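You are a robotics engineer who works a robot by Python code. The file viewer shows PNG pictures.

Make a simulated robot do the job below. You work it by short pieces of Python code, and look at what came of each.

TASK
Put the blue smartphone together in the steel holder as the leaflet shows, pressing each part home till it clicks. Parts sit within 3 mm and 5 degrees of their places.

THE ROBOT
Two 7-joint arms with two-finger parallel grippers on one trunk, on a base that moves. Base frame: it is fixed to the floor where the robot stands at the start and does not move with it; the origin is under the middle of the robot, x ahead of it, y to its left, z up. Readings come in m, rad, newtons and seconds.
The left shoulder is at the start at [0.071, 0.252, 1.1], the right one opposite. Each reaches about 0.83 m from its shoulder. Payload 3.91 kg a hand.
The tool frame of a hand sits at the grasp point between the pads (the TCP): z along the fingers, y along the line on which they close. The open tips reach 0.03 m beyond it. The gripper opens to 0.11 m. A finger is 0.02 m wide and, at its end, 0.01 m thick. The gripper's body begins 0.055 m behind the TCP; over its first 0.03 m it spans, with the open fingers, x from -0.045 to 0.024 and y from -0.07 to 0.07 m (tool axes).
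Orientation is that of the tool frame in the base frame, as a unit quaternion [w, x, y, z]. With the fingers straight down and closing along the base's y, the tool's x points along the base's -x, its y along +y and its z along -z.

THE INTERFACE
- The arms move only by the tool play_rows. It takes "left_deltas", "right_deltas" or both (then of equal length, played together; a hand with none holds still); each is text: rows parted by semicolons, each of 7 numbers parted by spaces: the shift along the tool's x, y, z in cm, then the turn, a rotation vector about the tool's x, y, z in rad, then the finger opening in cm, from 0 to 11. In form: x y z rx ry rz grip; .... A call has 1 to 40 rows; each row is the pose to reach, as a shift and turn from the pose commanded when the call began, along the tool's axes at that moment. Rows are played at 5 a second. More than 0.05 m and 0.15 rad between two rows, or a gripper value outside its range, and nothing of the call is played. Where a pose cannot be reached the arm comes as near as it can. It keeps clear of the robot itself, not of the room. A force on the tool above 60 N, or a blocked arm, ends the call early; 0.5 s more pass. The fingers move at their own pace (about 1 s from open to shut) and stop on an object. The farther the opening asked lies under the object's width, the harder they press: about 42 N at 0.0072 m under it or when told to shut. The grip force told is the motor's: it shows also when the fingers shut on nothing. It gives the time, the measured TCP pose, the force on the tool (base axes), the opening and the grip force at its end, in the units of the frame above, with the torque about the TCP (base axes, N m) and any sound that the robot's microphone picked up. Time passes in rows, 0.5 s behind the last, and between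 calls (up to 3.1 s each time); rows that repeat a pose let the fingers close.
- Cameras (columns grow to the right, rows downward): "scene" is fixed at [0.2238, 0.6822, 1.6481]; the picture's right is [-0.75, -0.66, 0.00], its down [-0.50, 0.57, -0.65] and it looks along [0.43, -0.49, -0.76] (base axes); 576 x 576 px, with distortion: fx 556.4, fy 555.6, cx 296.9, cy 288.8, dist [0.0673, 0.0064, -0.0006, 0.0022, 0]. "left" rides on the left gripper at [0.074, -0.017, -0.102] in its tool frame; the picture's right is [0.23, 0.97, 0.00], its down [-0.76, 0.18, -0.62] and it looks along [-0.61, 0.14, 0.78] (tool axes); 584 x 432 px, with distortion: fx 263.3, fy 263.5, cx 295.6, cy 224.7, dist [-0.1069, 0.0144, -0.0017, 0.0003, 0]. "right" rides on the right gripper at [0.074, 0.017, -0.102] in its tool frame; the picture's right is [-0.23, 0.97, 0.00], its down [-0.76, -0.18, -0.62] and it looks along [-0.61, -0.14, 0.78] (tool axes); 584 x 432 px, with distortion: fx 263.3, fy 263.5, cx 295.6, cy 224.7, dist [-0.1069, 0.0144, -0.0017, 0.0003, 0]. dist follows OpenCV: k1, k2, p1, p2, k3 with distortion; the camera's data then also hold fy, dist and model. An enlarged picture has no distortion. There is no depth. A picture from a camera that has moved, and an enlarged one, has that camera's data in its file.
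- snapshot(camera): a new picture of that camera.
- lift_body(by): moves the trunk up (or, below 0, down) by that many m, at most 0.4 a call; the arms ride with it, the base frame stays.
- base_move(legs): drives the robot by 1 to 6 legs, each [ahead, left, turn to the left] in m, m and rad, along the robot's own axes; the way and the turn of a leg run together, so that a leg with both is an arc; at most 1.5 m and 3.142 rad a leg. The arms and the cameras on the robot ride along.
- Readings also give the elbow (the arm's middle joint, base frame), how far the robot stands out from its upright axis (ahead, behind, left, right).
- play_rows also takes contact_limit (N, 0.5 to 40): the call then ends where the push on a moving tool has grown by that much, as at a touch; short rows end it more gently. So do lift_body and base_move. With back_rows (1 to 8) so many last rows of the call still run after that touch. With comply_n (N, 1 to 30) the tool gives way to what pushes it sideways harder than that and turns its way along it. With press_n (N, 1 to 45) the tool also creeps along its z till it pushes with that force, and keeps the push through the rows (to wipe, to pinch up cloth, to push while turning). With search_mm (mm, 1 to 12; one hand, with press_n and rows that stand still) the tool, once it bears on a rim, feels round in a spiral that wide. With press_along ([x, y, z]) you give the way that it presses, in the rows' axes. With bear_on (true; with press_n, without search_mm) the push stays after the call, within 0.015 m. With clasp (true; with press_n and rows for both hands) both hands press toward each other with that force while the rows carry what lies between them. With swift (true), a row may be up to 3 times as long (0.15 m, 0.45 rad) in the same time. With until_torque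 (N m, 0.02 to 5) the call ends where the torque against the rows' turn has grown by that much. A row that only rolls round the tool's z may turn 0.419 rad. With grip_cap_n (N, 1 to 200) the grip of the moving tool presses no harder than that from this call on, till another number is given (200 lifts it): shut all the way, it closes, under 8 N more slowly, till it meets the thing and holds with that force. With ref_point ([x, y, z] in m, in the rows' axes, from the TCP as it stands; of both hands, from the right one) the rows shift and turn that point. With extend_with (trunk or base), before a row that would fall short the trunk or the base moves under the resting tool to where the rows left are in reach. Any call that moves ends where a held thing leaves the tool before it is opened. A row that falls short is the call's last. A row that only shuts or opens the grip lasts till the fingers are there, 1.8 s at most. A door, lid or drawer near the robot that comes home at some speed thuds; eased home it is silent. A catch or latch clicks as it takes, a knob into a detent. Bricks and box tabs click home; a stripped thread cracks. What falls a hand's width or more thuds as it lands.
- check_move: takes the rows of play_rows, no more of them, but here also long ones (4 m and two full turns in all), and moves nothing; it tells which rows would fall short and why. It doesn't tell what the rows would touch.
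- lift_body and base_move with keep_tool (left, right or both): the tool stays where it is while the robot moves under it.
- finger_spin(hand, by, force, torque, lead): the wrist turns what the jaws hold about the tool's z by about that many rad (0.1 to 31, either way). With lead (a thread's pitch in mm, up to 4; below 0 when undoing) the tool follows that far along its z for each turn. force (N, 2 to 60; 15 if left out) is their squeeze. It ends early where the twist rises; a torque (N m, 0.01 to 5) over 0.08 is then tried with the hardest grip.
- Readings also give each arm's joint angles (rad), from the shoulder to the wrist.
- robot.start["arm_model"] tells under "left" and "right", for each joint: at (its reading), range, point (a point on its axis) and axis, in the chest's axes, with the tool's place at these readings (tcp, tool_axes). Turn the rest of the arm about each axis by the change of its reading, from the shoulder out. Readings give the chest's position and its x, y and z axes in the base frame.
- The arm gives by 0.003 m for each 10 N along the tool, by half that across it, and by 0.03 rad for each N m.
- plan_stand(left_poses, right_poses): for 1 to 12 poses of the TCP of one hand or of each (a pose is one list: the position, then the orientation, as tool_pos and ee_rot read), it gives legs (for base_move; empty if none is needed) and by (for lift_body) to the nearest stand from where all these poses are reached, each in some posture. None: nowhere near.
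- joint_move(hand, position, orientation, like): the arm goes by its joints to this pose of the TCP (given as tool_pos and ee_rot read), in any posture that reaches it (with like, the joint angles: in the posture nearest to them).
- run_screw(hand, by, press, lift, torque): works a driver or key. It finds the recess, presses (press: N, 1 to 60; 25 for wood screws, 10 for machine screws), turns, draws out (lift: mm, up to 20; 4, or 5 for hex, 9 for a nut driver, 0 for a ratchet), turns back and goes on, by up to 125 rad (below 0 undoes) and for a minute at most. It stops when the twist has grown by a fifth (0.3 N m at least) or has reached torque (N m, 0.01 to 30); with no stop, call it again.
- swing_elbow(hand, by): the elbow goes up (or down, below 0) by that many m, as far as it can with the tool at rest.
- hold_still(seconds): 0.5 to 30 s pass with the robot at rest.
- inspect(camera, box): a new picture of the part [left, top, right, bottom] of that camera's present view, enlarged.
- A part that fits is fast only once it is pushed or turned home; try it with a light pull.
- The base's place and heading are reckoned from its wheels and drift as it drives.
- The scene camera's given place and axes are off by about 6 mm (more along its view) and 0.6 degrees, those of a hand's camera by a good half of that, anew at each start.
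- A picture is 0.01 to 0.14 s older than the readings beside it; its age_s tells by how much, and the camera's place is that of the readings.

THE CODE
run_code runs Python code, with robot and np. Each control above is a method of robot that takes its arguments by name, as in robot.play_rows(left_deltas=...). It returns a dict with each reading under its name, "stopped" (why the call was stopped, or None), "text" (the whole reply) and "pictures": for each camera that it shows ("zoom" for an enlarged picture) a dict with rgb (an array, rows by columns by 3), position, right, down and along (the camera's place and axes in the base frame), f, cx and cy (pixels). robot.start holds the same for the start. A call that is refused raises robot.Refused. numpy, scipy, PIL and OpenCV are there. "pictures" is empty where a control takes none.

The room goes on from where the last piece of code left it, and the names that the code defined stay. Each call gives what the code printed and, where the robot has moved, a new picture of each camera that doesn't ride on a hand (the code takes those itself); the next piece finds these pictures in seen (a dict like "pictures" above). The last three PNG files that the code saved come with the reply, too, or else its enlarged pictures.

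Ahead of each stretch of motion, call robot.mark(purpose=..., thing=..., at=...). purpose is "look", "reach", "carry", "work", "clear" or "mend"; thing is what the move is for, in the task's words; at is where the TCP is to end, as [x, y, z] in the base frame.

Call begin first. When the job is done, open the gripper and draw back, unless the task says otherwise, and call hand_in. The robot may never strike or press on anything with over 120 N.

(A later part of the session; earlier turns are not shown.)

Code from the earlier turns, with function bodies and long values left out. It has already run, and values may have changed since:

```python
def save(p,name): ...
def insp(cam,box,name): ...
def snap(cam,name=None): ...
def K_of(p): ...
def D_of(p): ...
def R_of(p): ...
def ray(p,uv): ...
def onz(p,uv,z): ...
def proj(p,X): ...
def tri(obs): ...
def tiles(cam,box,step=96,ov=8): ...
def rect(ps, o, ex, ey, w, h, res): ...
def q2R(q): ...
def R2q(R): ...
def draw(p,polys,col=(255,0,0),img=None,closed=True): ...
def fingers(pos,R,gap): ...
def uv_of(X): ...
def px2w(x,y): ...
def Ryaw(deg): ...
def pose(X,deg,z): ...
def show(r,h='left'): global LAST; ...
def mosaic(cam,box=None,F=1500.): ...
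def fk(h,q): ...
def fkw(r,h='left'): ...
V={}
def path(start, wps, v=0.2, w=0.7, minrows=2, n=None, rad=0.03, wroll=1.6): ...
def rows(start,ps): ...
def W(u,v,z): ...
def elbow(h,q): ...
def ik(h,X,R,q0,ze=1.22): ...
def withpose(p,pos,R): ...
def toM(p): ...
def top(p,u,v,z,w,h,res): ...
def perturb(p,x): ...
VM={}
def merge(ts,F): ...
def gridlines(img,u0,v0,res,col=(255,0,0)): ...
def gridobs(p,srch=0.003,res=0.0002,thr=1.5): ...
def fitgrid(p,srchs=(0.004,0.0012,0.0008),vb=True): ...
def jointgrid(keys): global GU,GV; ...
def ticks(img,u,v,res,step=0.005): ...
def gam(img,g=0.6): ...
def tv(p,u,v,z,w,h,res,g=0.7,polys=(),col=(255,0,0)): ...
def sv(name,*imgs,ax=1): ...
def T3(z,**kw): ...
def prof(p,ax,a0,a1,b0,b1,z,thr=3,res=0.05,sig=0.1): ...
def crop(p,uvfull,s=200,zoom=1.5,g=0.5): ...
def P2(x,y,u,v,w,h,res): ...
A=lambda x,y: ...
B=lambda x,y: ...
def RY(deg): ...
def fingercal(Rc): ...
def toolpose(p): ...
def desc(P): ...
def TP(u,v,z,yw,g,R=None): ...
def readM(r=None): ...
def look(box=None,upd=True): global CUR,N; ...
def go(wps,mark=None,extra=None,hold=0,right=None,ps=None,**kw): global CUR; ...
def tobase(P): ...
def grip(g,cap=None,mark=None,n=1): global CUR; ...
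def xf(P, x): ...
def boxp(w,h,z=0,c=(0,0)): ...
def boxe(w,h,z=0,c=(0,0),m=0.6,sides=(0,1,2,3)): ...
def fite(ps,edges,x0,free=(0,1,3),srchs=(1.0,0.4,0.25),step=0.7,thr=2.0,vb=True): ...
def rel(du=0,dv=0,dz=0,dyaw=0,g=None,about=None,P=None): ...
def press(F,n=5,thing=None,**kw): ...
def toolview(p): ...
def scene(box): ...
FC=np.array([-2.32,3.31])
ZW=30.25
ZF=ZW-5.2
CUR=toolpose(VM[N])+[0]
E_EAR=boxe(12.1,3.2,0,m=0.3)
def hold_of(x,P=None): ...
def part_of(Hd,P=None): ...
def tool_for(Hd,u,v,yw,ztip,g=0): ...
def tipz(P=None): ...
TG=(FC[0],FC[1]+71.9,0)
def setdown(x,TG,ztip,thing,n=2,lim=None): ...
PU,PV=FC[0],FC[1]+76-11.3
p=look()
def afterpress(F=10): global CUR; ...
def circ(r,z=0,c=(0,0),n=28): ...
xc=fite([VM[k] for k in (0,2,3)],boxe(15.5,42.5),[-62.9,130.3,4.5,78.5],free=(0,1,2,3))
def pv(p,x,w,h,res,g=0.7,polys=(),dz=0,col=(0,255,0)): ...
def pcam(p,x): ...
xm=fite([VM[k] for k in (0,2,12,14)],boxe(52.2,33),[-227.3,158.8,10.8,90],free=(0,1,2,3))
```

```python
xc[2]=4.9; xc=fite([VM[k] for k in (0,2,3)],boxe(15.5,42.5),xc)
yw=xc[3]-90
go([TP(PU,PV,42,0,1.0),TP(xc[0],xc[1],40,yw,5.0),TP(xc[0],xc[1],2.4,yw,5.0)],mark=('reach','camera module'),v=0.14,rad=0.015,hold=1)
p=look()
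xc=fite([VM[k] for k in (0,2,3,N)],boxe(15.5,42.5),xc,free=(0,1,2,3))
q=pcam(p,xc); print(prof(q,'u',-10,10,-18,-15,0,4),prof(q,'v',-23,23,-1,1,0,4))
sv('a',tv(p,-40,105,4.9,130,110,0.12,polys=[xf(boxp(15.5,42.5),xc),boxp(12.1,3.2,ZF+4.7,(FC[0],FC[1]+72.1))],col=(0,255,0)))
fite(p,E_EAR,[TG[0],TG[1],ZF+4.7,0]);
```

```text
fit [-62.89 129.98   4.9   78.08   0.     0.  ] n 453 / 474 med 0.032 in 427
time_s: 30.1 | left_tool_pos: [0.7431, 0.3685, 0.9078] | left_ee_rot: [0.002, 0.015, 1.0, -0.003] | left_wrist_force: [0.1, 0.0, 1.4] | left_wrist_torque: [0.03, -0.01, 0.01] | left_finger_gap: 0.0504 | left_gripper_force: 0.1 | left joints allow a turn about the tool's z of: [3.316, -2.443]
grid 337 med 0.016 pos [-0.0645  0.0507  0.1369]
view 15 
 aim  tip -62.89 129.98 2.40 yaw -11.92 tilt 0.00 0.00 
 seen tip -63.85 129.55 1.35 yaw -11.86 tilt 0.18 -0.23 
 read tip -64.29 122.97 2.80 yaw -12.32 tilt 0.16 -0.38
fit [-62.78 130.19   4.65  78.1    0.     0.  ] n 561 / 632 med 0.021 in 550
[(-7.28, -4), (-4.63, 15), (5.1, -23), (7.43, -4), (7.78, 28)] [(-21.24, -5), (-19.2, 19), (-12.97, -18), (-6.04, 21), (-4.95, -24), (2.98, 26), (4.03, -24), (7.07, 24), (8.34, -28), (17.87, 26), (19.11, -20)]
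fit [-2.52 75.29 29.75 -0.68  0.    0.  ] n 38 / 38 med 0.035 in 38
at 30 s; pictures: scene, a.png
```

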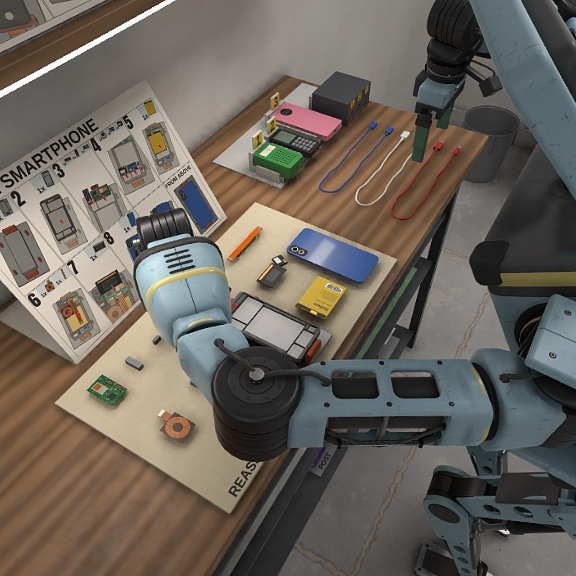

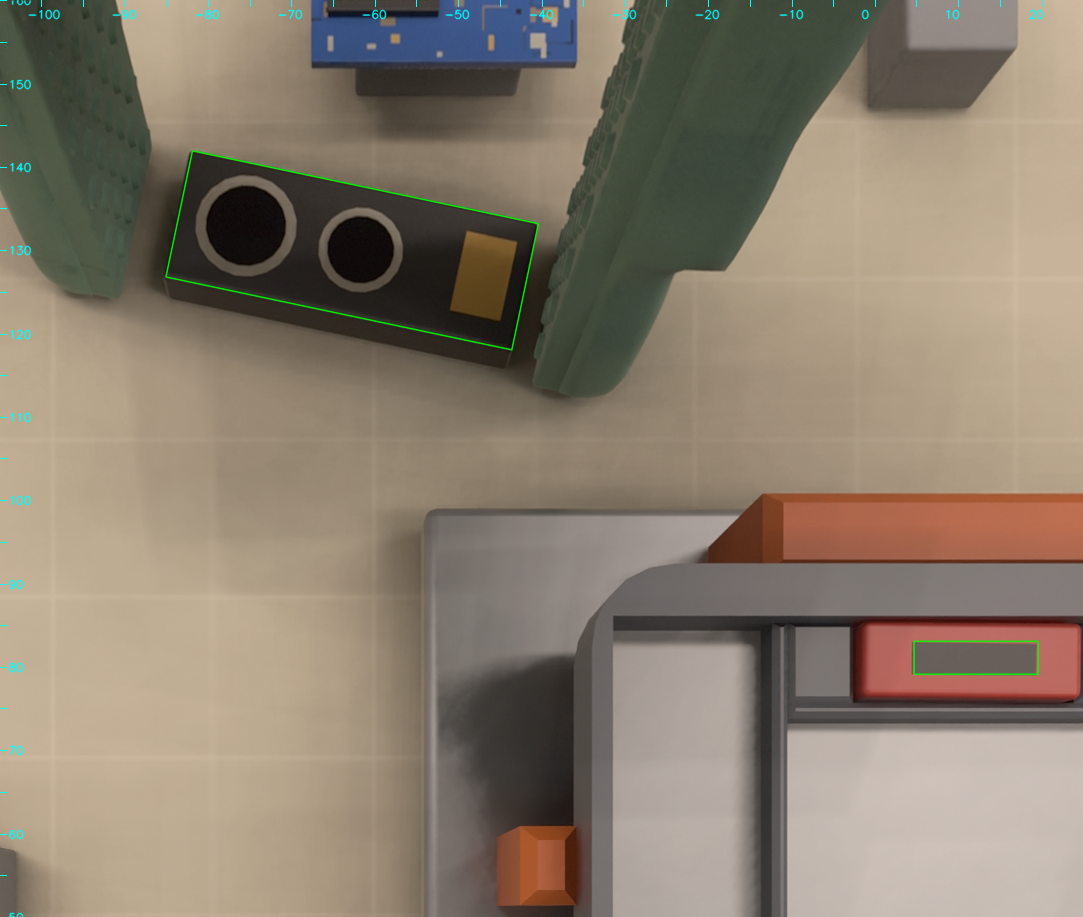

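```python
E_CAM=boxe(9.7,6.2,0.35,(0,-16.07),m=0.4)+circ(6.0,0.35,(0,13.03))+circ(5.02,0.35,(0,-1.03))+boxe(15.5,42.5,sides=(1,))
print(fite(p,E_CAM,xc))
def closeon(P,cap,thing,g1=None):
    P=list(P); P[2]=CUR[2] if g1 is None else g1
    return go(None,ps=[P,[P[0],P[1],0]],extra=dict(grip_cap_n=cap),mark=('reach',thing))
r=closeon(TP(xc[0],xc[1],2.2,yw,5),8,'camera module',4.7)
p=look()
x=fite(p,E_CAM,xc); HD=hold_of(x); print(HD[0]*1000)
TG=(FC[0]-27.35+0.25,FC[1]+54.35-0.25,0)
if abs(r['left_finger_gap']-0.0422)<0.0015:
    go([rel(dz=42),tool_for(HD,*TG,46),tool_for(HD,*TG,ZW+4.5)],mark=('carry','camera module'),v=0.13,w=0.68,rad=0.01,hold=1)
    p=look()
    x=fite(p,E_CAM,part_of(HD)); print(part_of(HD),TG)
sv('a',tv(p,x[0],x[1],x[2],70,80,0.09,polys=[xf(boxp(15.5,42.5),x)],col=(0,255,0)))
```

```text
fit [-62.76 130.21   4.65  78.13   0.     0.  ] n 153 / 153 med 0.013 in 153
[-62.7559 130.2108   4.6477  78.1349   0.       0.    ]
time_s: 31.1 | left_tool_pos: [0.744, 0.3681, 0.9096] | left_ee_rot: [-0.001, 0.013, 1.0, 0.001] | left_wrist_force: [0.8, -0.2, -0.8] | left_wrist_torque: [-0.01, -0.01, 0.0] | left_finger_gap: 0.0424 | left_gripper_force: 5.6 | left joints allow a turn about the tool's z of: [3.316, -2.443]
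grid 344 med 0.017 pos [-0.0617  0.052   0.1372]
view 16 
 aim  tip -62.78 130.19 2.20 yaw -11.92 tilt 0.00 0.00 
 seen tip -62.21 130.38 1.39 yaw -11.83 tilt -0.04 0.21 
 read tip -64.00 123.65 4.60 yaw -12.09 tilt -0.09 0.13
fit [-62.21 130.63   4.65  78.09   0.     0.  ] n 153 / 153 med 0.015 in 153
[-0.2382  0.0665 26.7418]
time_s: 34.4 | left_tool_pos: [0.6797, 0.3222, 0.943] | left_ee_rot: [0.001, 0.641, 0.767, -0.003] | left_wrist_force: [-0.3, -1.3, 0.0] | left_wrist_torque: [0.01, -0.01, 0.02] | left_finger_gap: 0.0424 | left_gripper_force: 5.0 | left joints allow a turn about the tool's z of: [2.269, -3.665]
grid 282 med 0.018 pos [-0.1081  0.0422  0.1721]
view 17 
 aim  tip -29.66 57.34 34.75 yaw -89.92 tilt 0.00 0.00 
 seen tip -30.48 57.88 36.67 yaw -90.02 tilt -0.15 -0.34 
 read tip -30.48 51.95 38.00 yaw -90.37 tilt -0.19 -0.31
fit [-30.25  57.95  39.93  -0.15  -0.35  -0.42] n 149 / 153 med 0.013 in 147
[-30.2637  57.9531  39.9263  -0.1006  -0.3546  -0.4199] (np.float64(-29.42), np.float64(57.410000000000004), 0)
at 34 s; pictures: scene, a.png
```

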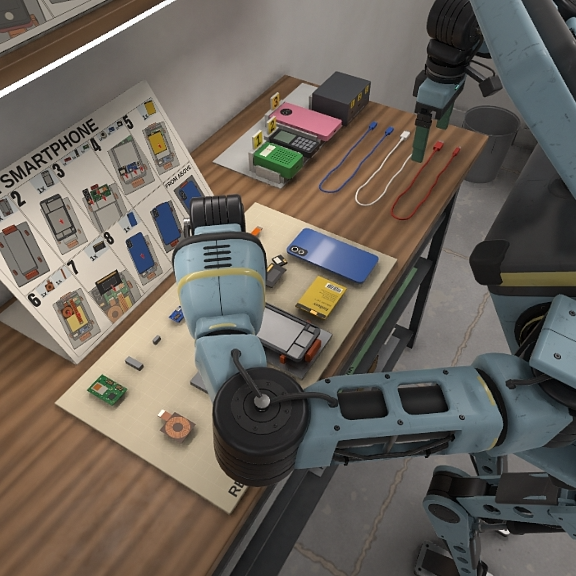

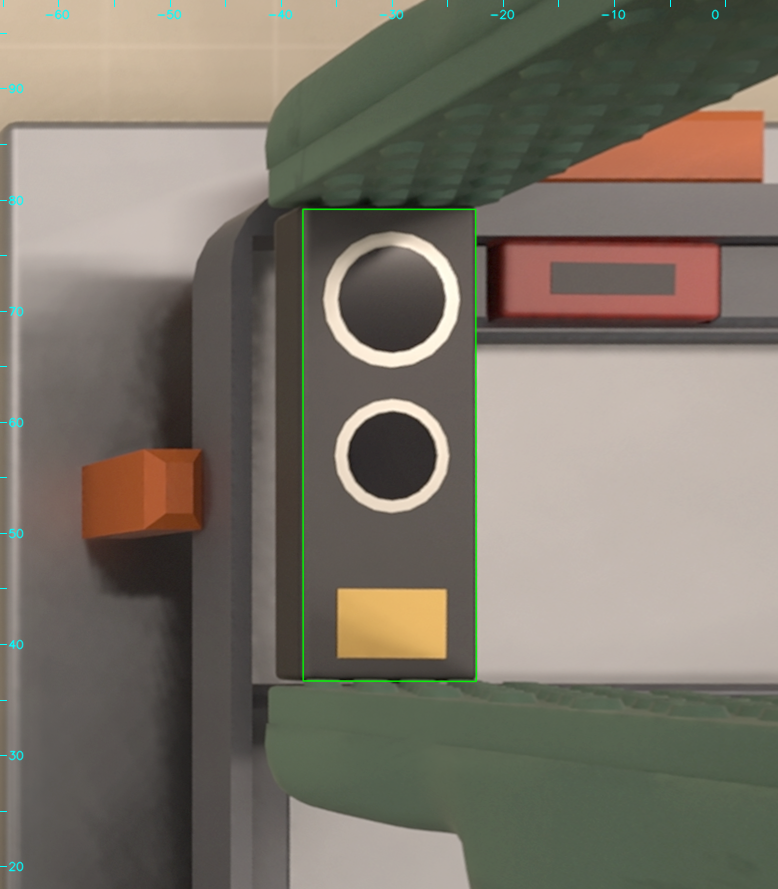

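```python
def setdown(x,TG,ztip,thing,n=2,lim=None,hold=1):
    P=rel(TG[0]-x[0],TG[1]-x[1],ztip-tipz(),(TG[2]-x[3]+180)%360-180,about=x[:2])
    return go([P],n=n,mark=('carry',thing),extra=dict(contact_limit=lim) if lim else None,hold=hold)
def chk(E,w,h,W=70,Hh=80,res=0.1):
    global x,HD,p
    p=look(); x0=part_of(HD); x=fite(p,E,x0); print(' slip',(x-x0)[[0,1,3]].round(2),' ERR',(x[[0,1,3]]-np.array(TG)).round(2))
    sv('a',tv(p,x[0],x[1],x[2],W,Hh,res,polys=[xf(boxp(w,h),x)],col=(0,255,0)))
HD=hold_of(x)
setdown(x,TG,ZW+2.3,'camera module')
chk(E_CAM,15.5,42.5)
```

```text
time_s: 35.2 | left_tool_pos: [0.6787, 0.3223, 0.9396] | left_ee_rot: [0.002, 0.641, 0.767, -0.001] | left_wrist_force: [0.0, -0.7, -1.0] | left_wrist_torque: [0.01, 0.01, 0.0] | left_finger_gap: 0.0424 | left_gripper_force: 5.0 | left joints allow a turn about the tool's z of: [2.269, -3.665]
grid 269 med 0.017 pos [-0.1076  0.0416  0.1667]
view 18 
 aim  tip -29.65 57.34 32.55 yaw -89.87 tilt -0.15 -0.34 
 seen tip -30.21 57.76 31.25 yaw -89.86 tilt -0.04 -0.27 
 read tip -30.79 51.12 34.60 yaw -90.37 tilt 0.06 -0.25
fit [-29.98  57.83  34.51   0.01  -0.24  -0.35] n 149 / 153 med 0.013 in 147
 slip [-0.01 -0.    0.  ]  ERR [-0.56  0.42  0.01]
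at 35 s; pictures: scene, a.png
```

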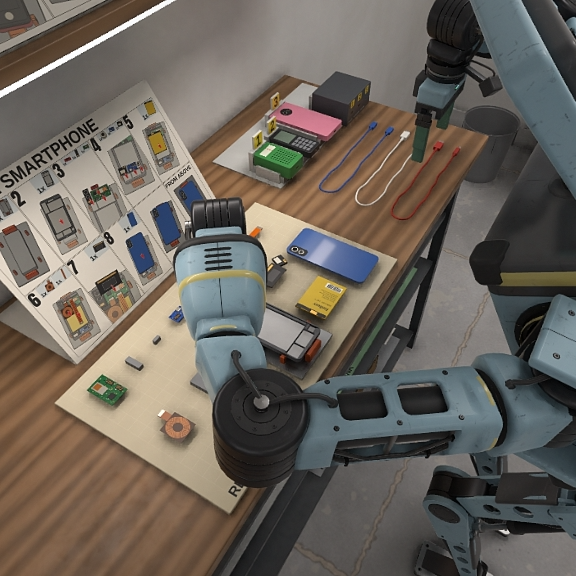

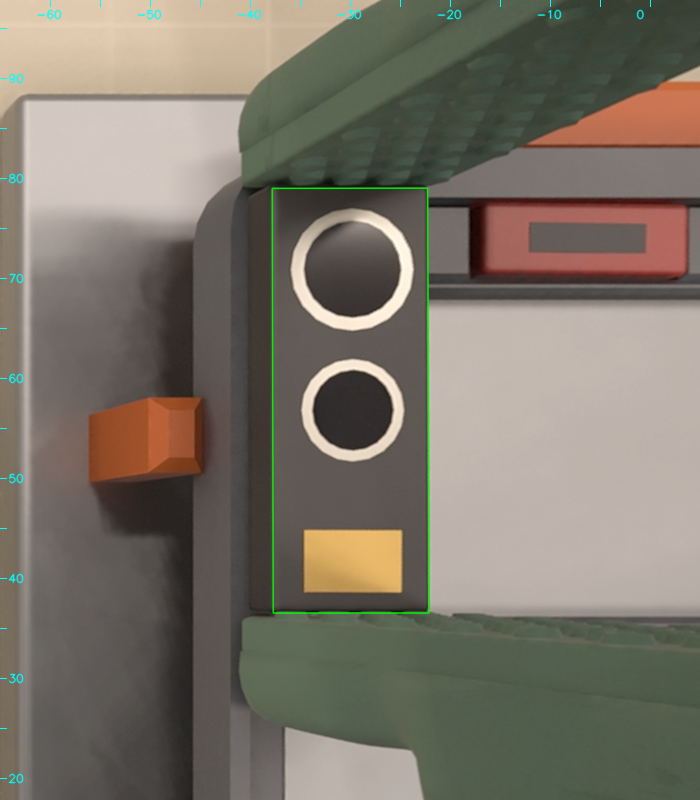

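```python
grip(4.65,mark=('carry','camera module'))
p=look()
x=fite(p,E_CAM,[TG[0],TG[1],ZF+4.65+0.8,0],srchs=(0.8,0.4,0.25))
sv('a',tv(p,x[0],x[1],x[2],70,80,0.1,polys=[boxp(15.5,42.5,x[2],(FC[0]-27.35,FC[1]+54.35))],col=(0,255,0)))
```

```text
time_s: 35.5 | left_tool_pos: [0.6787, 0.3224, 0.9397] | left_ee_rot: [0.001, 0.641, 0.767, 0.0] | left_wrist_force: [-0.4, -0.1, 0.7] | left_mean force: [-0.08, 0.5, -0.11] | left_wrist_torque: [0.0, -0.03, 0.04] | left_finger_gap: 0.0465 | left_gripper_force: 0.1 | left joints allow a turn about the tool's z of: [2.269, -3.665]
grid 265 med 0.017 pos [-0.1071  0.0408  0.1666]
view 19 
 aim  tip -30.21 57.76 31.25 yaw -89.86 tilt -0.04 -0.27 
 seen tip -30.12 57.64 31.00 yaw -89.88 tilt 0.28 -0.08 
 read tip -30.98 51.14 34.70 yaw -90.37 tilt 0.07 -0.09
fit [-29.47  57.3   30.5    0.04   0.     0.  ] n 144 / 153 med 0.028 in 93
at 36 s; pictures: scene, a.png
```

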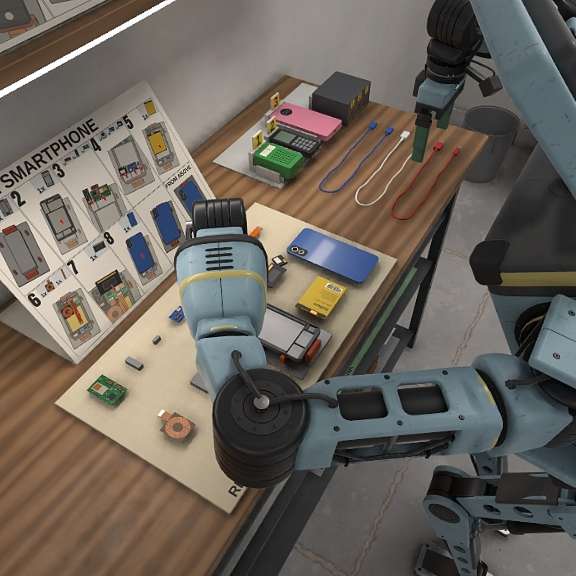

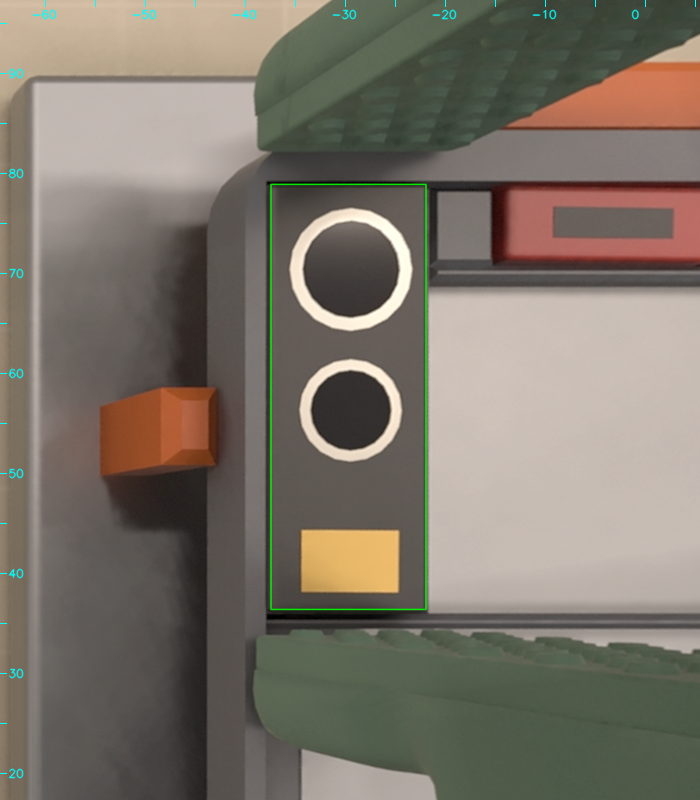

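```python
def prepress(u,v,yw,thing,z=None,lift=3.5):
    z=tipz()+lift if z is None else z; g=CUR[2]
    go(None,ps=[rel(dz=lift),TP(u,v,z,yw,g),TP(u,v,z,yw,0)],mark=('reach',thing),extra=dict(grip_cap_n=20))
def hearing(r): return [l for l in r['text'].split('\n') if 'heard' in l]
PU,PV=FC[0]-35.5+11.8,FC[1]+54.35
prepress(PU,PV,-90,'camera module')
r=press(10,5,'camera module')
p=look(); afterpress()
x=fite(p,E_CAM,[TG[0],TG[1],ZF+4.65,0],srchs=(0.6,0.4,0.25))
sv('a',tv(p,x[0],x[1],x[2],70,80,0.1,polys=[boxp(15.5,42.5,x[2],(FC[0]-27.35,FC[1]+54.35))],col=(0,255,0)))
```

```text
time_s: 38.5 | left_tool_pos: [0.6795, 0.3188, 0.9415] | left_ee_rot: [0.0, 0.64, 0.768, -0.004] | left_wrist_force: [0.8, -0.2, 0.8] | left_wrist_torque: [0.02, -0.01, 0.04] | left_finger_gap: 0.0002 | left_gripper_force: 16.5 | left joints allow a turn about the tool's z of: [2.269, -3.665]
time_s: 39.7 | left_tool_pos: [0.6788, 0.3175, 0.937] | left_ee_rot: [0.0, 0.639, 0.769, -0.002] | left_wrist_force: [-0.9, 0.8, 10.4] | left_mean force: [-0.26, 0.15, 7.02] | left_wrist_torque: [0.07, 0.05, 0.0] | left_finger_gap: 0.0002 | left_gripper_force: 16.0 | left joints allow a turn about the tool's z of: [2.269, -3.665] | heard: snap
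grid 299 med 0.02 pos [-0.103   0.0413  0.1651]
view 20 
 aim  tip -26.02 57.66 34.50 yaw -90.00 tilt 0.00 0.00 
 seen tip -25.68 57.71 29.61 yaw -89.76 tilt 0.03 -0.25 
 read tip -26.11 50.21 32.00 yaw -90.05 tilt -0.18 -0.15
fit [-29.55  57.41  29.7   -0.29   0.     0.  ] n 77 / 153 med 0.034 in 54
at 40 s; pictures: scene, a.png
```

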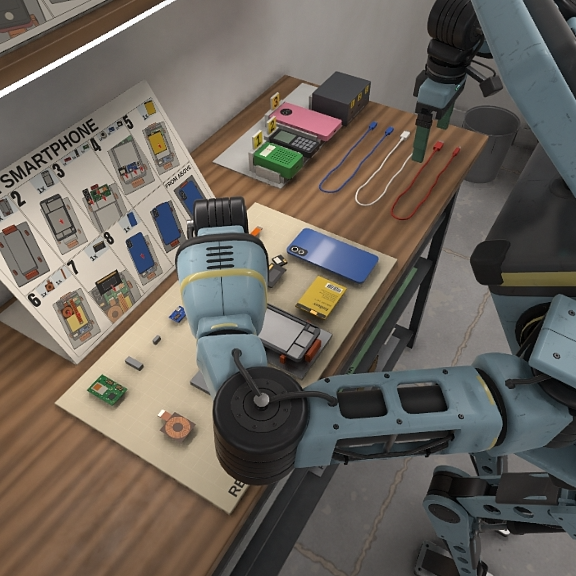

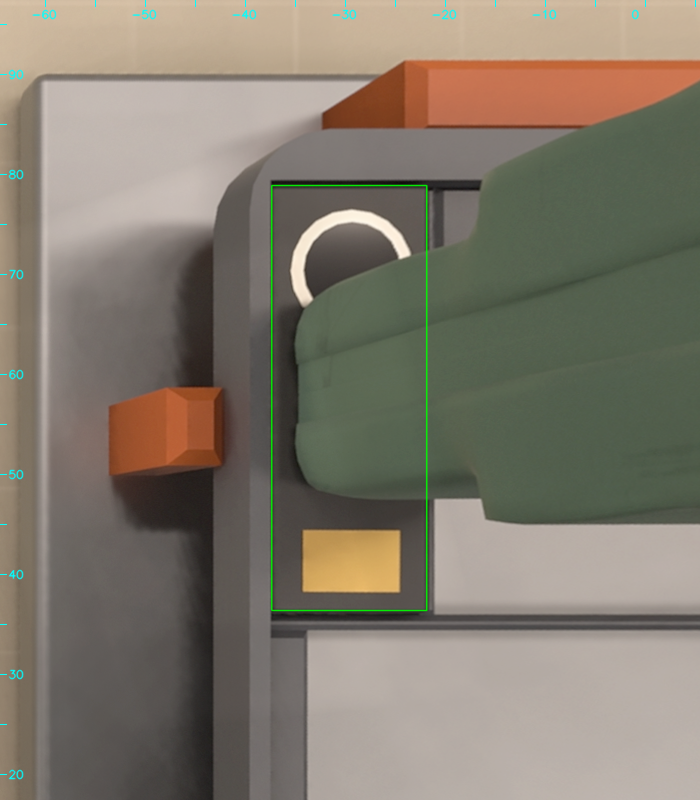

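```python
go([TP(PU,PV,44,-90,0.5),TP(xm[0],xm[1],42,0,4.1),TP(xm[0],xm[1],9.2,0,4.1)],mark=('reach','main board'),v=0.16,w=0.7,rad=0.015,hold=1)
p=look()
xm=fite([VM[k] for k in (0,2,12,14,N)],boxe(52.2,33),xm,free=(0,1,2,3))
q=pcam(p,xm)
print(prof(q,'u',-29,29,3,6,0,4),prof(q,'v',-19,19,13,19,0,4))
sv('a',pv(p,xm,70,60,0.06,polys=[boxp(52.2,33)]))
```

```text
time_s: 43.1 | left_tool_pos: [0.7428, 0.5336, 0.9149] | left_ee_rot: [-0.004, -0.092, 0.996, -0.001] | left_wrist_force: [0.1, 0.5, -0.1] | left_wrist_torque: [-0.02, -0.03, 0.01] | left_finger_gap: 0.0409 | left_gripper_force: 0.1 | left joints allow a turn about the tool's z of: [3.142, -2.793]
grid 213 med 0.015 pos [-0.2105  0.0823  0.1437]
view 21 
 aim  tip -227.31 158.11 9.20 yaw 0.00 tilt 0.00 0.00 
 seen tip -226.93 158.08 7.35 yaw 0.30 tilt -0.38 -0.00 
 read tip -226.79 152.72 9.90 yaw -0.05 tilt -0.47 -0.07
fit [-227.28  158.12   11.31   89.99    0.      0.  ] n 632 / 1170 med 0.051 in 439
[(-26.42, -10), (-26.04, -6), (-23.85, -5), (-23.49, 5), (-19.98, 7), (-19.69, -15), (-19.3, 8), (-9.42, 13), (-8.07, -5), (-5.23, 7), (-3.5, -9), (-0.74, 14), (-0.14, 19), (0.29, -16), (10.94, -12), (21.13, 19), (22.91, -24), (26.31, 49)] [(-16.54, -47), (-14.84, 4), (-14.21, -5), (-2.29, 31), (-0.25, -17), (9.95, 17), (11.86, -25), (12.64, 5), (14.61, -4), (16.82, 36)]
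at 43 s; pictures: scene, a.png
```

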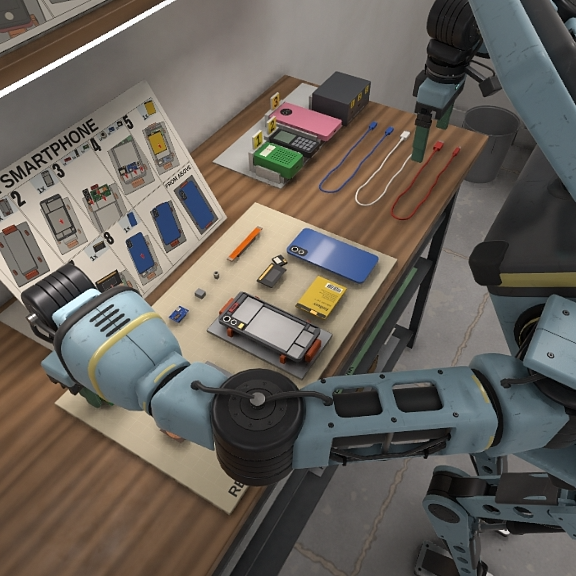

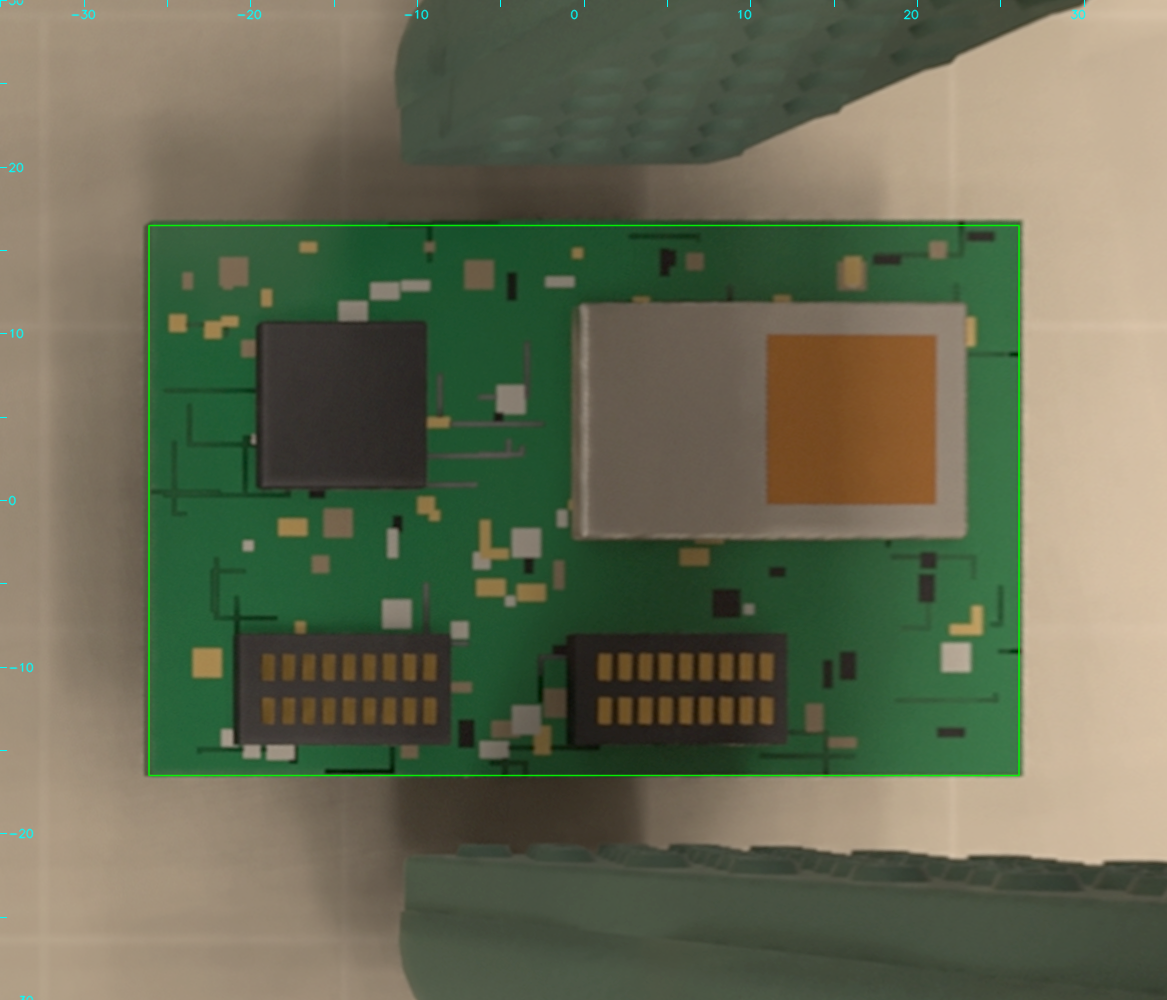

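```python
E_MAIN=boxe(52.3,33.3)
xm=fite([VM[k] for k in (0,2,12,14,N)],E_MAIN,xm,free=(0,1,2,3),srchs=(0.4,0.25,0.2))
xo=fite([VM[k] for k in (0,2,12,14,N)],boxe(10.05,10.05),[*xf([[15.4,4.7,1.3]],xm)[0],90],free=(0,1,2))
R_=(xf(np.eye(3),xm)-xm[:3]).T; oc=R_.T@(xo[:3]-xm[:3]); print('orange',oc)
for c in (-14.5,5.5):
    xs_=fite([VM[k] for k in (0,2,12,14,N)],boxe(12.4,6.4),[*xf([[c,-11.4,1.0]],xm)[0],90],free=(0,1,2),srchs=(0.4,0.25,0.2)); print('socket',R_.T@(xs_[:3]-xm[:3]))
E_MAIN2=E_MAIN+boxe(10.05,10.05,oc[2],oc[:2])
FX=[*FC,ZW,0]
for k in (15,19):
    q=pcam(VM[k],FX); print(k,'v',prof(q,'v',28,35,-10,0,-2.5,3),prof(q,'v',63,70,13,20,-2.5,3),'u',prof(q,'u',-21,-15,50,60,-2.5,3))
r=closeon(TP(xm[0],xm[1],8.8,0,5),8,'main board',3.75)
p=look()
x=fite(p,E_MAIN2,xm); HD=hold_of(x); print(HD[0]*1000)
sv('a',pv(p,x,70,60,0.08,polys=[boxp(52.3,33.3)]))
```

```text
fit [-227.4   158.33   11.14   90.01    0.      0.  ] n 905 / 1180 med 0.04 in 747
fit [-231.94  173.4    12.42   90.      0.      0.  ] n 211 / 240 med 0.039 in 191
orange [15.0694  4.5369  1.2742]
fit [-215.86  143.46   12.18   90.      0.      0.  ] n 184 / 230 med 0.062 in 125
socket [-14.877  -11.5349   1.0393]
fit [-215.91  163.36   12.18   90.      0.      0.  ] n 193 / 230 med 0.078 in 109
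socket [  5.0257 -11.4917   1.0305]
15 v [] [(65.26, -19), (66.04, -32), (66.5, 7), (67.22, 23), (67.57, -27), (68.73, 25)] u [(-20.81, -10), (-20.21, -10), (-19.12, 17), (-18.26, 19), (-17.92, -14), (-17.58, 60)]
19 v [(30.16, 14), (31.02, -39), (31.56, 19), (31.92, -15), (32.61, 35), (33.57, 7)] [(65.22, -12), (65.89, -28), (66.45, 5), (67.17, 18), (67.55, -23), (68.69, 20)] u [(-20.49, -26), (-18.14, -9), (-17.66, 56)]
time_s: 43.9 | left_tool_pos: [0.7441, 0.5332, 0.9167] | left_ee_rot: [0.0, -0.087, 0.996, 0.003] | left_wrist_force: [0.7, -0.1, 0.6] | left_wrist_torque: [0.03, 0.0, 0.0] | left_finger_gap: 0.0329 | left_gripper_force: 8.2 | left joints allow a turn about the tool's z of: [3.142, -2.793]
grid 217 med 0.014 pos [-0.2103  0.0807  0.1445]
view 22 
 aim  tip -227.40 158.33 8.80 yaw 0.00 tilt 0.00 0.00 
 seen tip -226.85 157.92 8.99 yaw -0.23 tilt 0.14 0.34 
 read tip -226.37 154.18 11.70 yaw -0.62 tilt 0.03 0.34
fit [-227.06  158.59   11.14   89.82    0.      0.  ] n 274 / 284 med 0.053 in 201
[-0.6668  0.2309 27.8502]
at 44 s; pictures: scene, a.png
```

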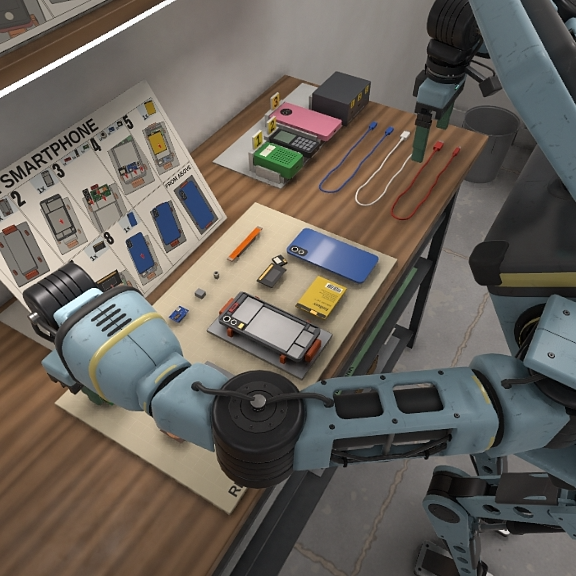

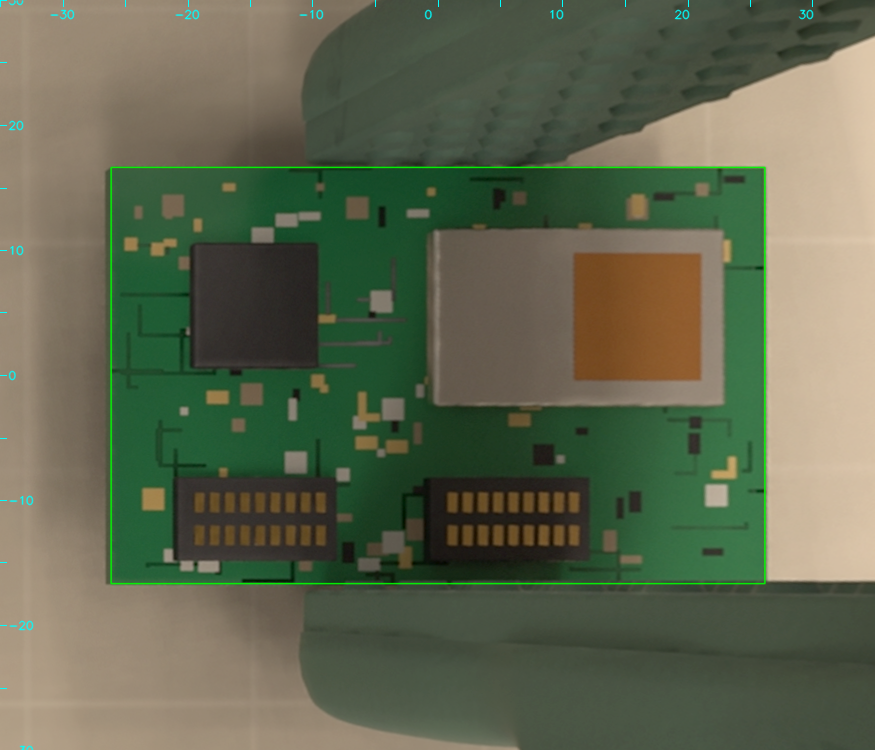

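```python
TG=(FC[0]+8.8,FC[1]+49.56,0)
go([rel(dz=34),tool_for(HD,*TG,44),tool_for(HD,*TG,ZW+3.0)],mark=('carry','main board'),v=0.13,w=0.68,rad=0.012,hold=2)
chk(E_MAIN2,52.3,33.3,90,70)
```

```text
time_s: 47.6 | left_tool_pos: [0.6802, 0.2865, 0.9412] | left_ee_rot: [0.002, 0.64, 0.768, -0.002] | left_wrist_force: [-0.5, -0.3, -0.2] | left_mean force: [0.17, -0.18, -0.2] | left_wrist_torque: [0.02, 0.04, 0.02] | left_finger_gap: 0.0329 | left_gripper_force: 7.9 | left joints allow a turn about the tool's z of: [2.269, -3.491]
grid 251 med 0.02 pos [-0.0725  0.0367  0.1695]
view 23 
 aim  tip 5.81 52.64 33.25 yaw -90.05 tilt 0.00 0.00 
 seen tip 5.24 53.06 34.30 yaw -89.87 tilt 0.08 -0.40 
 read tip 4.71 45.96 36.20 yaw -90.21 tilt -0.03 -0.32
fit [ 5.88 53.33 36.45  0.13 -0.26 -0.27] n 279 / 284 med 0.067 in 184
 slip [-0.01  0.03 -0.05]  ERR [-0.6   0.46  0.13]
at 48 s; pictures: scene, a.png
```

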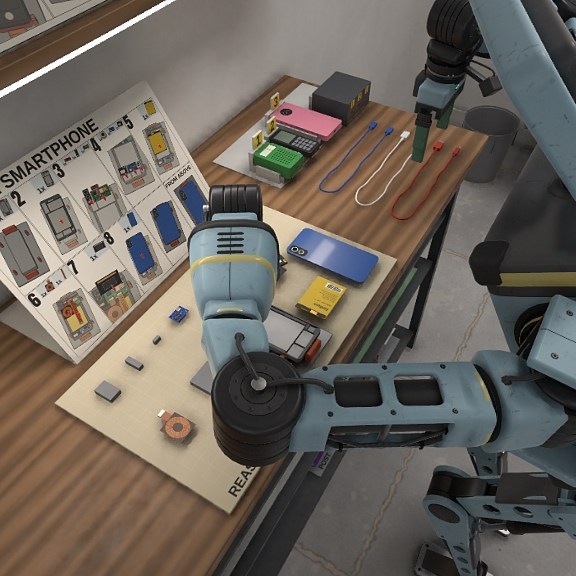

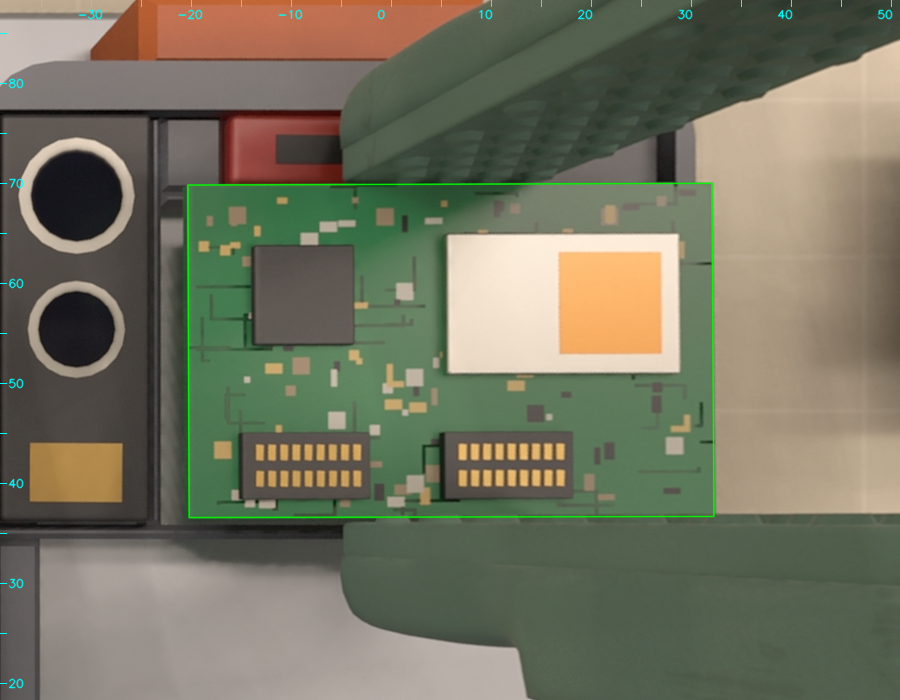

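```python
HD=hold_of(x)
setdown(x,TG,ZW+0.9,'main board',hold=2)
chk(E_MAIN2,52.3,33.3,90,70,0.15)
```

```text
time_s: 48.5 | left_tool_pos: [0.6802, 0.2861, 0.9399] | left_ee_rot: [0.002, 0.64, 0.768, -0.002] | left_wrist_force: [-0.4, 0.1, -0.7] | left_mean force: [-0.03, -0.14, 0.01] | left_wrist_torque: [0.01, -0.03, 0.0] | left_finger_gap: 0.0329 | left_gripper_force: 8.1 | left joints allow a turn about the tool's z of: [2.269, -3.491]
grid 247 med 0.02 pos [-0.0722  0.0357  0.1667]
view 24 
 aim  tip 5.84 52.61 31.15 yaw -90.00 tilt 0.08 -0.41 
 seen tip 5.54 52.14 31.48 yaw -89.84 tilt 0.08 -0.40 
 read tip 5.10 45.88 34.90 yaw -90.21 tilt -0.03 -0.32
fit [ 6.2  52.51 33.64  0.6  -0.26 -0.26] n 250 / 284 med 0.073 in 164
 slip [0.02 0.11 0.44]  ERR [-0.28 -0.36  0.6 ]
at 49 s; pictures: scene, a.png
```

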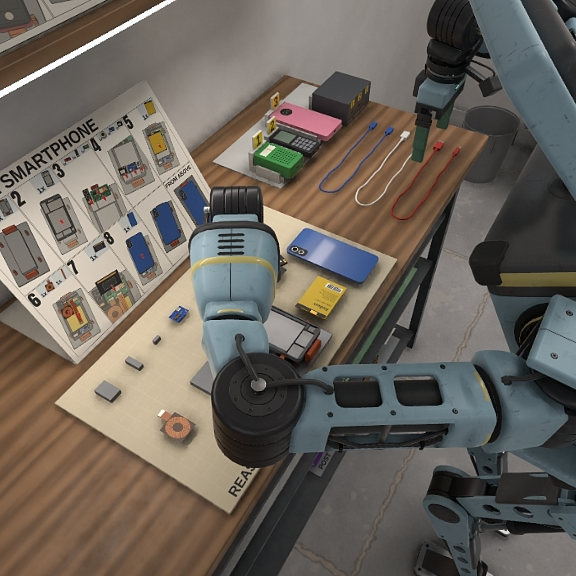

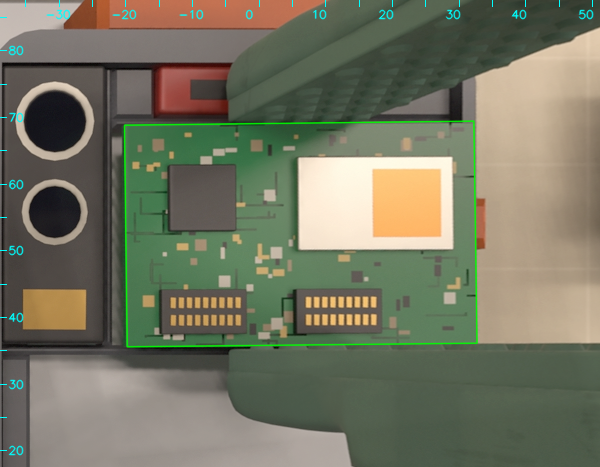

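```python
def chk(E,w,h,W=70,Hh=80,res=0.1,srchs=(0.3,0.2)):
    global x,HD,p
    p=look(); x0=part_of(HD); x=fite(p,E,x0,srchs=srchs); print(' slip',(x-x0)[[0,1,3]].round(2),' ERR',(x[[0,1,3]]-np.array(TG)).round(2))
    sv('a',tv(p,x[0],x[1],x[2],W,Hh,res,polys=[xf(boxp(w,h),x)],col=(0,255,0)))
x=fite(p,E_MAIN2,part_of(HD),srchs=(0.3,0.2))
setdown(x,TG,ZW+0.5,'main board',n=1,hold=1)
chk(E_MAIN2,52.3,33.3,90,70,0.15)
```

```text
fit [ 6.16 52.39 33.64  0.32 -0.26 -0.26] n 235 / 284 med 0.059 in 156
time_s: 49.3 | left_tool_pos: [0.6799, 0.2851, 0.9371] | left_ee_rot: [0.003, 0.643, 0.765, -0.003] | left_wrist_force: [-0.3, -0.1, -0.4] | left_wrist_torque: [-0.03, 0.01, 0.02] | left_finger_gap: 0.0329 | left_gripper_force: 7.5 | left joints allow a turn about the tool's z of: [2.269, -3.491]
grid 241 med 0.02 pos [-0.0718  0.0368  0.1659]
view 25 
 aim  tip 5.86 52.62 30.75 yaw -90.16 tilt 0.08 -0.40 
 seen tip 6.02 52.55 30.59 yaw -90.33 tilt 0.06 -0.39 
 read tip 6.11 45.40 32.10 yaw -90.70 tilt -0.05 -0.48
fit [ 6.62 52.84 32.75 -0.27 -0.28 -0.25] n 217 / 284 med 0.056 in 130
 slip [-0.03  0.04  0.06]  ERR [ 0.14 -0.03 -0.27]
at 49 s; pictures: scene, a.png
```

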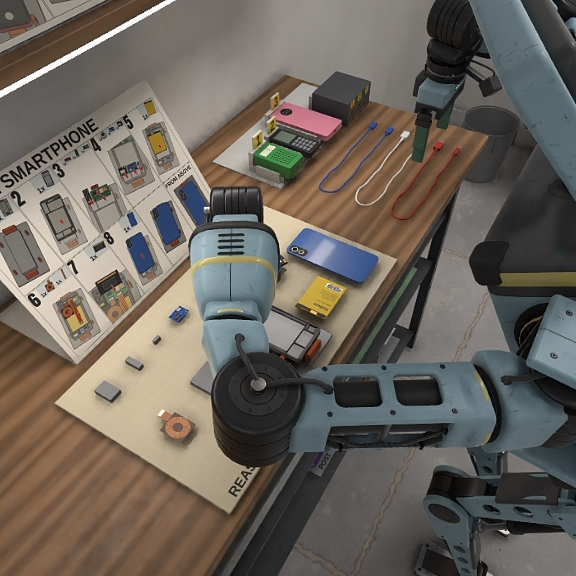

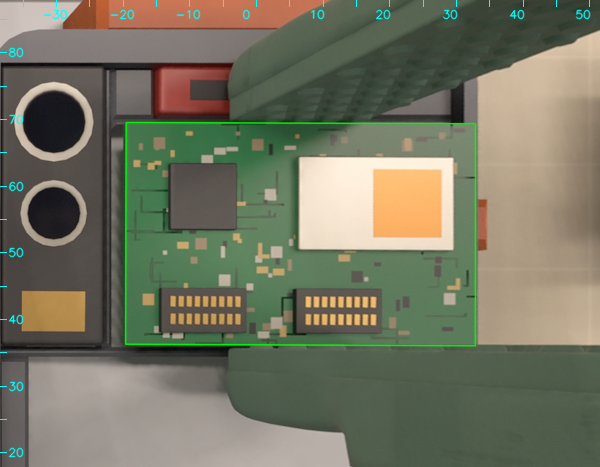

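```python
grip(3.7,mark=('carry','main board'))
p=look()
x=fite(p,E_MAIN2,[TG[0]+0.2,TG[1],ZF+1.14+0.8,0],srchs=(0.8,0.4,0.25))
sv('a',tv(p,x[0],x[1],x[2],90,70,0.09,polys=[boxp(52.3,33.3,x[2],(FC[0]+9.03,FC[1]+49.56))],col=(255,0,0)))
```

```text
time_s: 49.9 | left_tool_pos: [0.6798, 0.2851, 0.9372] | left_ee_rot: [0.003, 0.643, 0.765, -0.003] | left_wrist_force: [-0.1, -0.1, -0.6] | left_mean force: [-0.16, 0.12, -0.35] | left_wrist_torque: [-0.04, 0.0, 0.02] | left_finger_gap: 0.0369 | left_gripper_force: 0.1 | left joints allow a turn about the tool's z of: [2.269, -3.491]
grid 243 med 0.018 pos [-0.072   0.0366  0.1662]
view 26 
 aim  tip 6.02 52.55 30.59 yaw -90.33 tilt 0.06 -0.39 
 seen tip 5.90 52.37 30.97 yaw -90.35 tilt 0.07 -0.41 
 read tip 6.10 45.30 32.20 yaw -90.70 tilt -0.05 -0.48
fit [ 6.66 52.7  26.99 -0.23  0.    0.  ] n 273 / 284 med 0.049 in 259
at 50 s; pictures: scene, a.png
```

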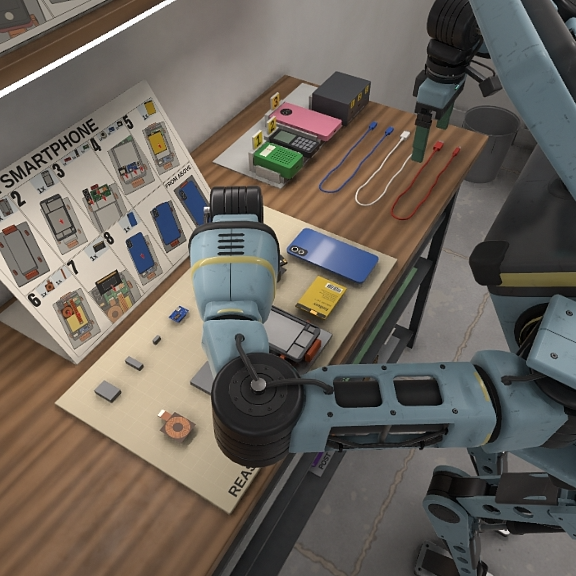

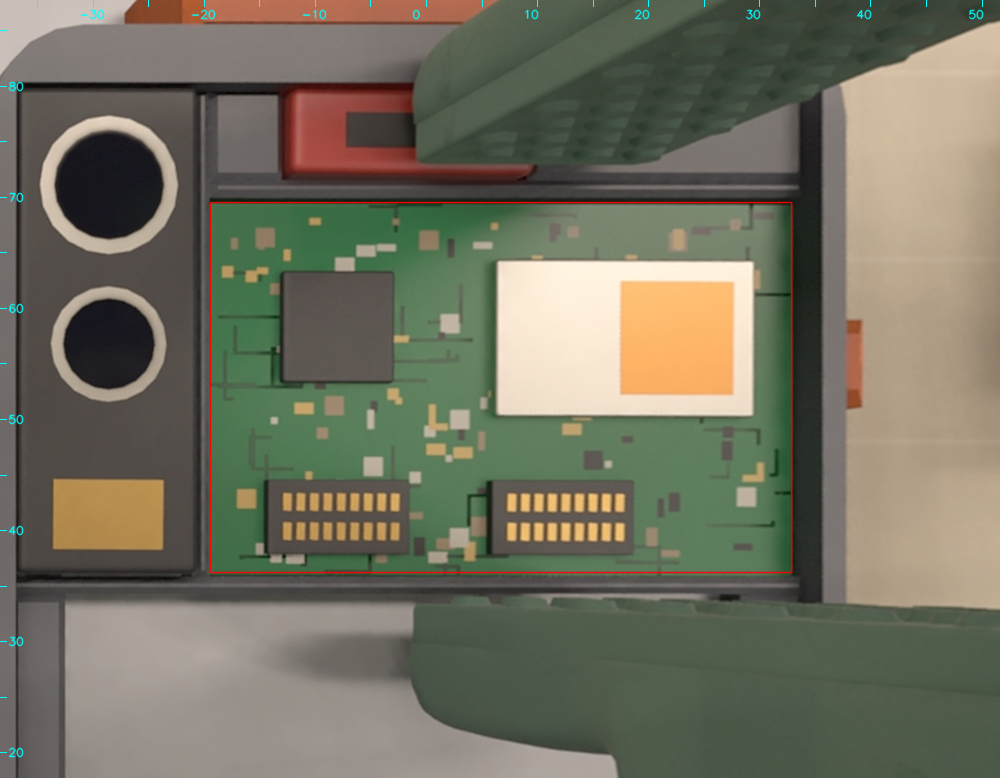

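```python
grip(0,20,mark=('reach','main board'))
r=press(10,5,'main board')
p=look(); afterpress()
XMAIN=fite(p,E_MAIN2,[TG[0]+0.2,TG[1],ZF+1.14,0],srchs=(0.5,0.3,0.2))
sv('a',tv(p,x[0],x[1],XMAIN[2],90,70,0.12,polys=[boxp(52.3,33.3,XMAIN[2],(FC[0]+9.03,FC[1]+49.56))],col=(255,0,0)))
xv=fite([VM[k] for k in (0,14,15,N)],circ(3.0,0.2),[57.4,158.2,14.4,0],free=(0,1,2))
sv('b',*[pv(VM[k],xv,24,24,0.08,polys=[[a for a,b in circ(3.0,0.2)],[a for a,b in circ(5.35)]]) for k in (0,14,15,N)])
```

```text
time_s: 51.9 | left_tool_pos: [0.6798, 0.2851, 0.9373] | left_ee_rot: [0.003, 0.643, 0.765, -0.003] | left_wrist_force: [0.3, -0.2, -0.1] | left_mean force: [0.02, -0.02, 0.07] | left_wrist_torque: [0.0, 0.01, 0.0] | left_finger_gap: 0.0008 | left_gripper_force: 0.0 | left joints allow a turn about the tool's z of: [2.269, -3.491]
time_s: 53.1 | left_tool_pos: [0.6798, 0.2852, 0.9361] | left_ee_rot: [0.003, 0.643, 0.766, -0.001] | left_wrist_force: [0.0, 1.2, 10.1] | left_mean force: [-0.39, 0.82, 7.67] | left_wrist_torque: [0.06, 0.05, -0.02] | left_finger_gap: 0.0008 | left_gripper_force: 0.0 | left joints allow a turn about the tool's z of: [2.269, -3.491] | heard: snap
grid 274 med 0.023 pos [-0.0717  0.0363  0.1622]
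view 27 
 aim  tip 5.90 52.37 30.97 yaw -90.35 tilt 0.07 -0.41 
 seen tip 6.00 52.60 26.95 yaw -90.32 tilt 0.27 -0.36 
 read tip 5.92 45.41 31.10 yaw -90.62 tilt 0.13 -0.34
fit [ 6.18 52.84 26.19 -0.08  0.    0.  ] n 160 / 284 med 0.024 in 149
fit [ 57.77 158.44  13.66   0.     0.     0.  ] n 96 / 112 med 0.04 in 86
at 53 s; pictures: scene, a.png, b.png
```

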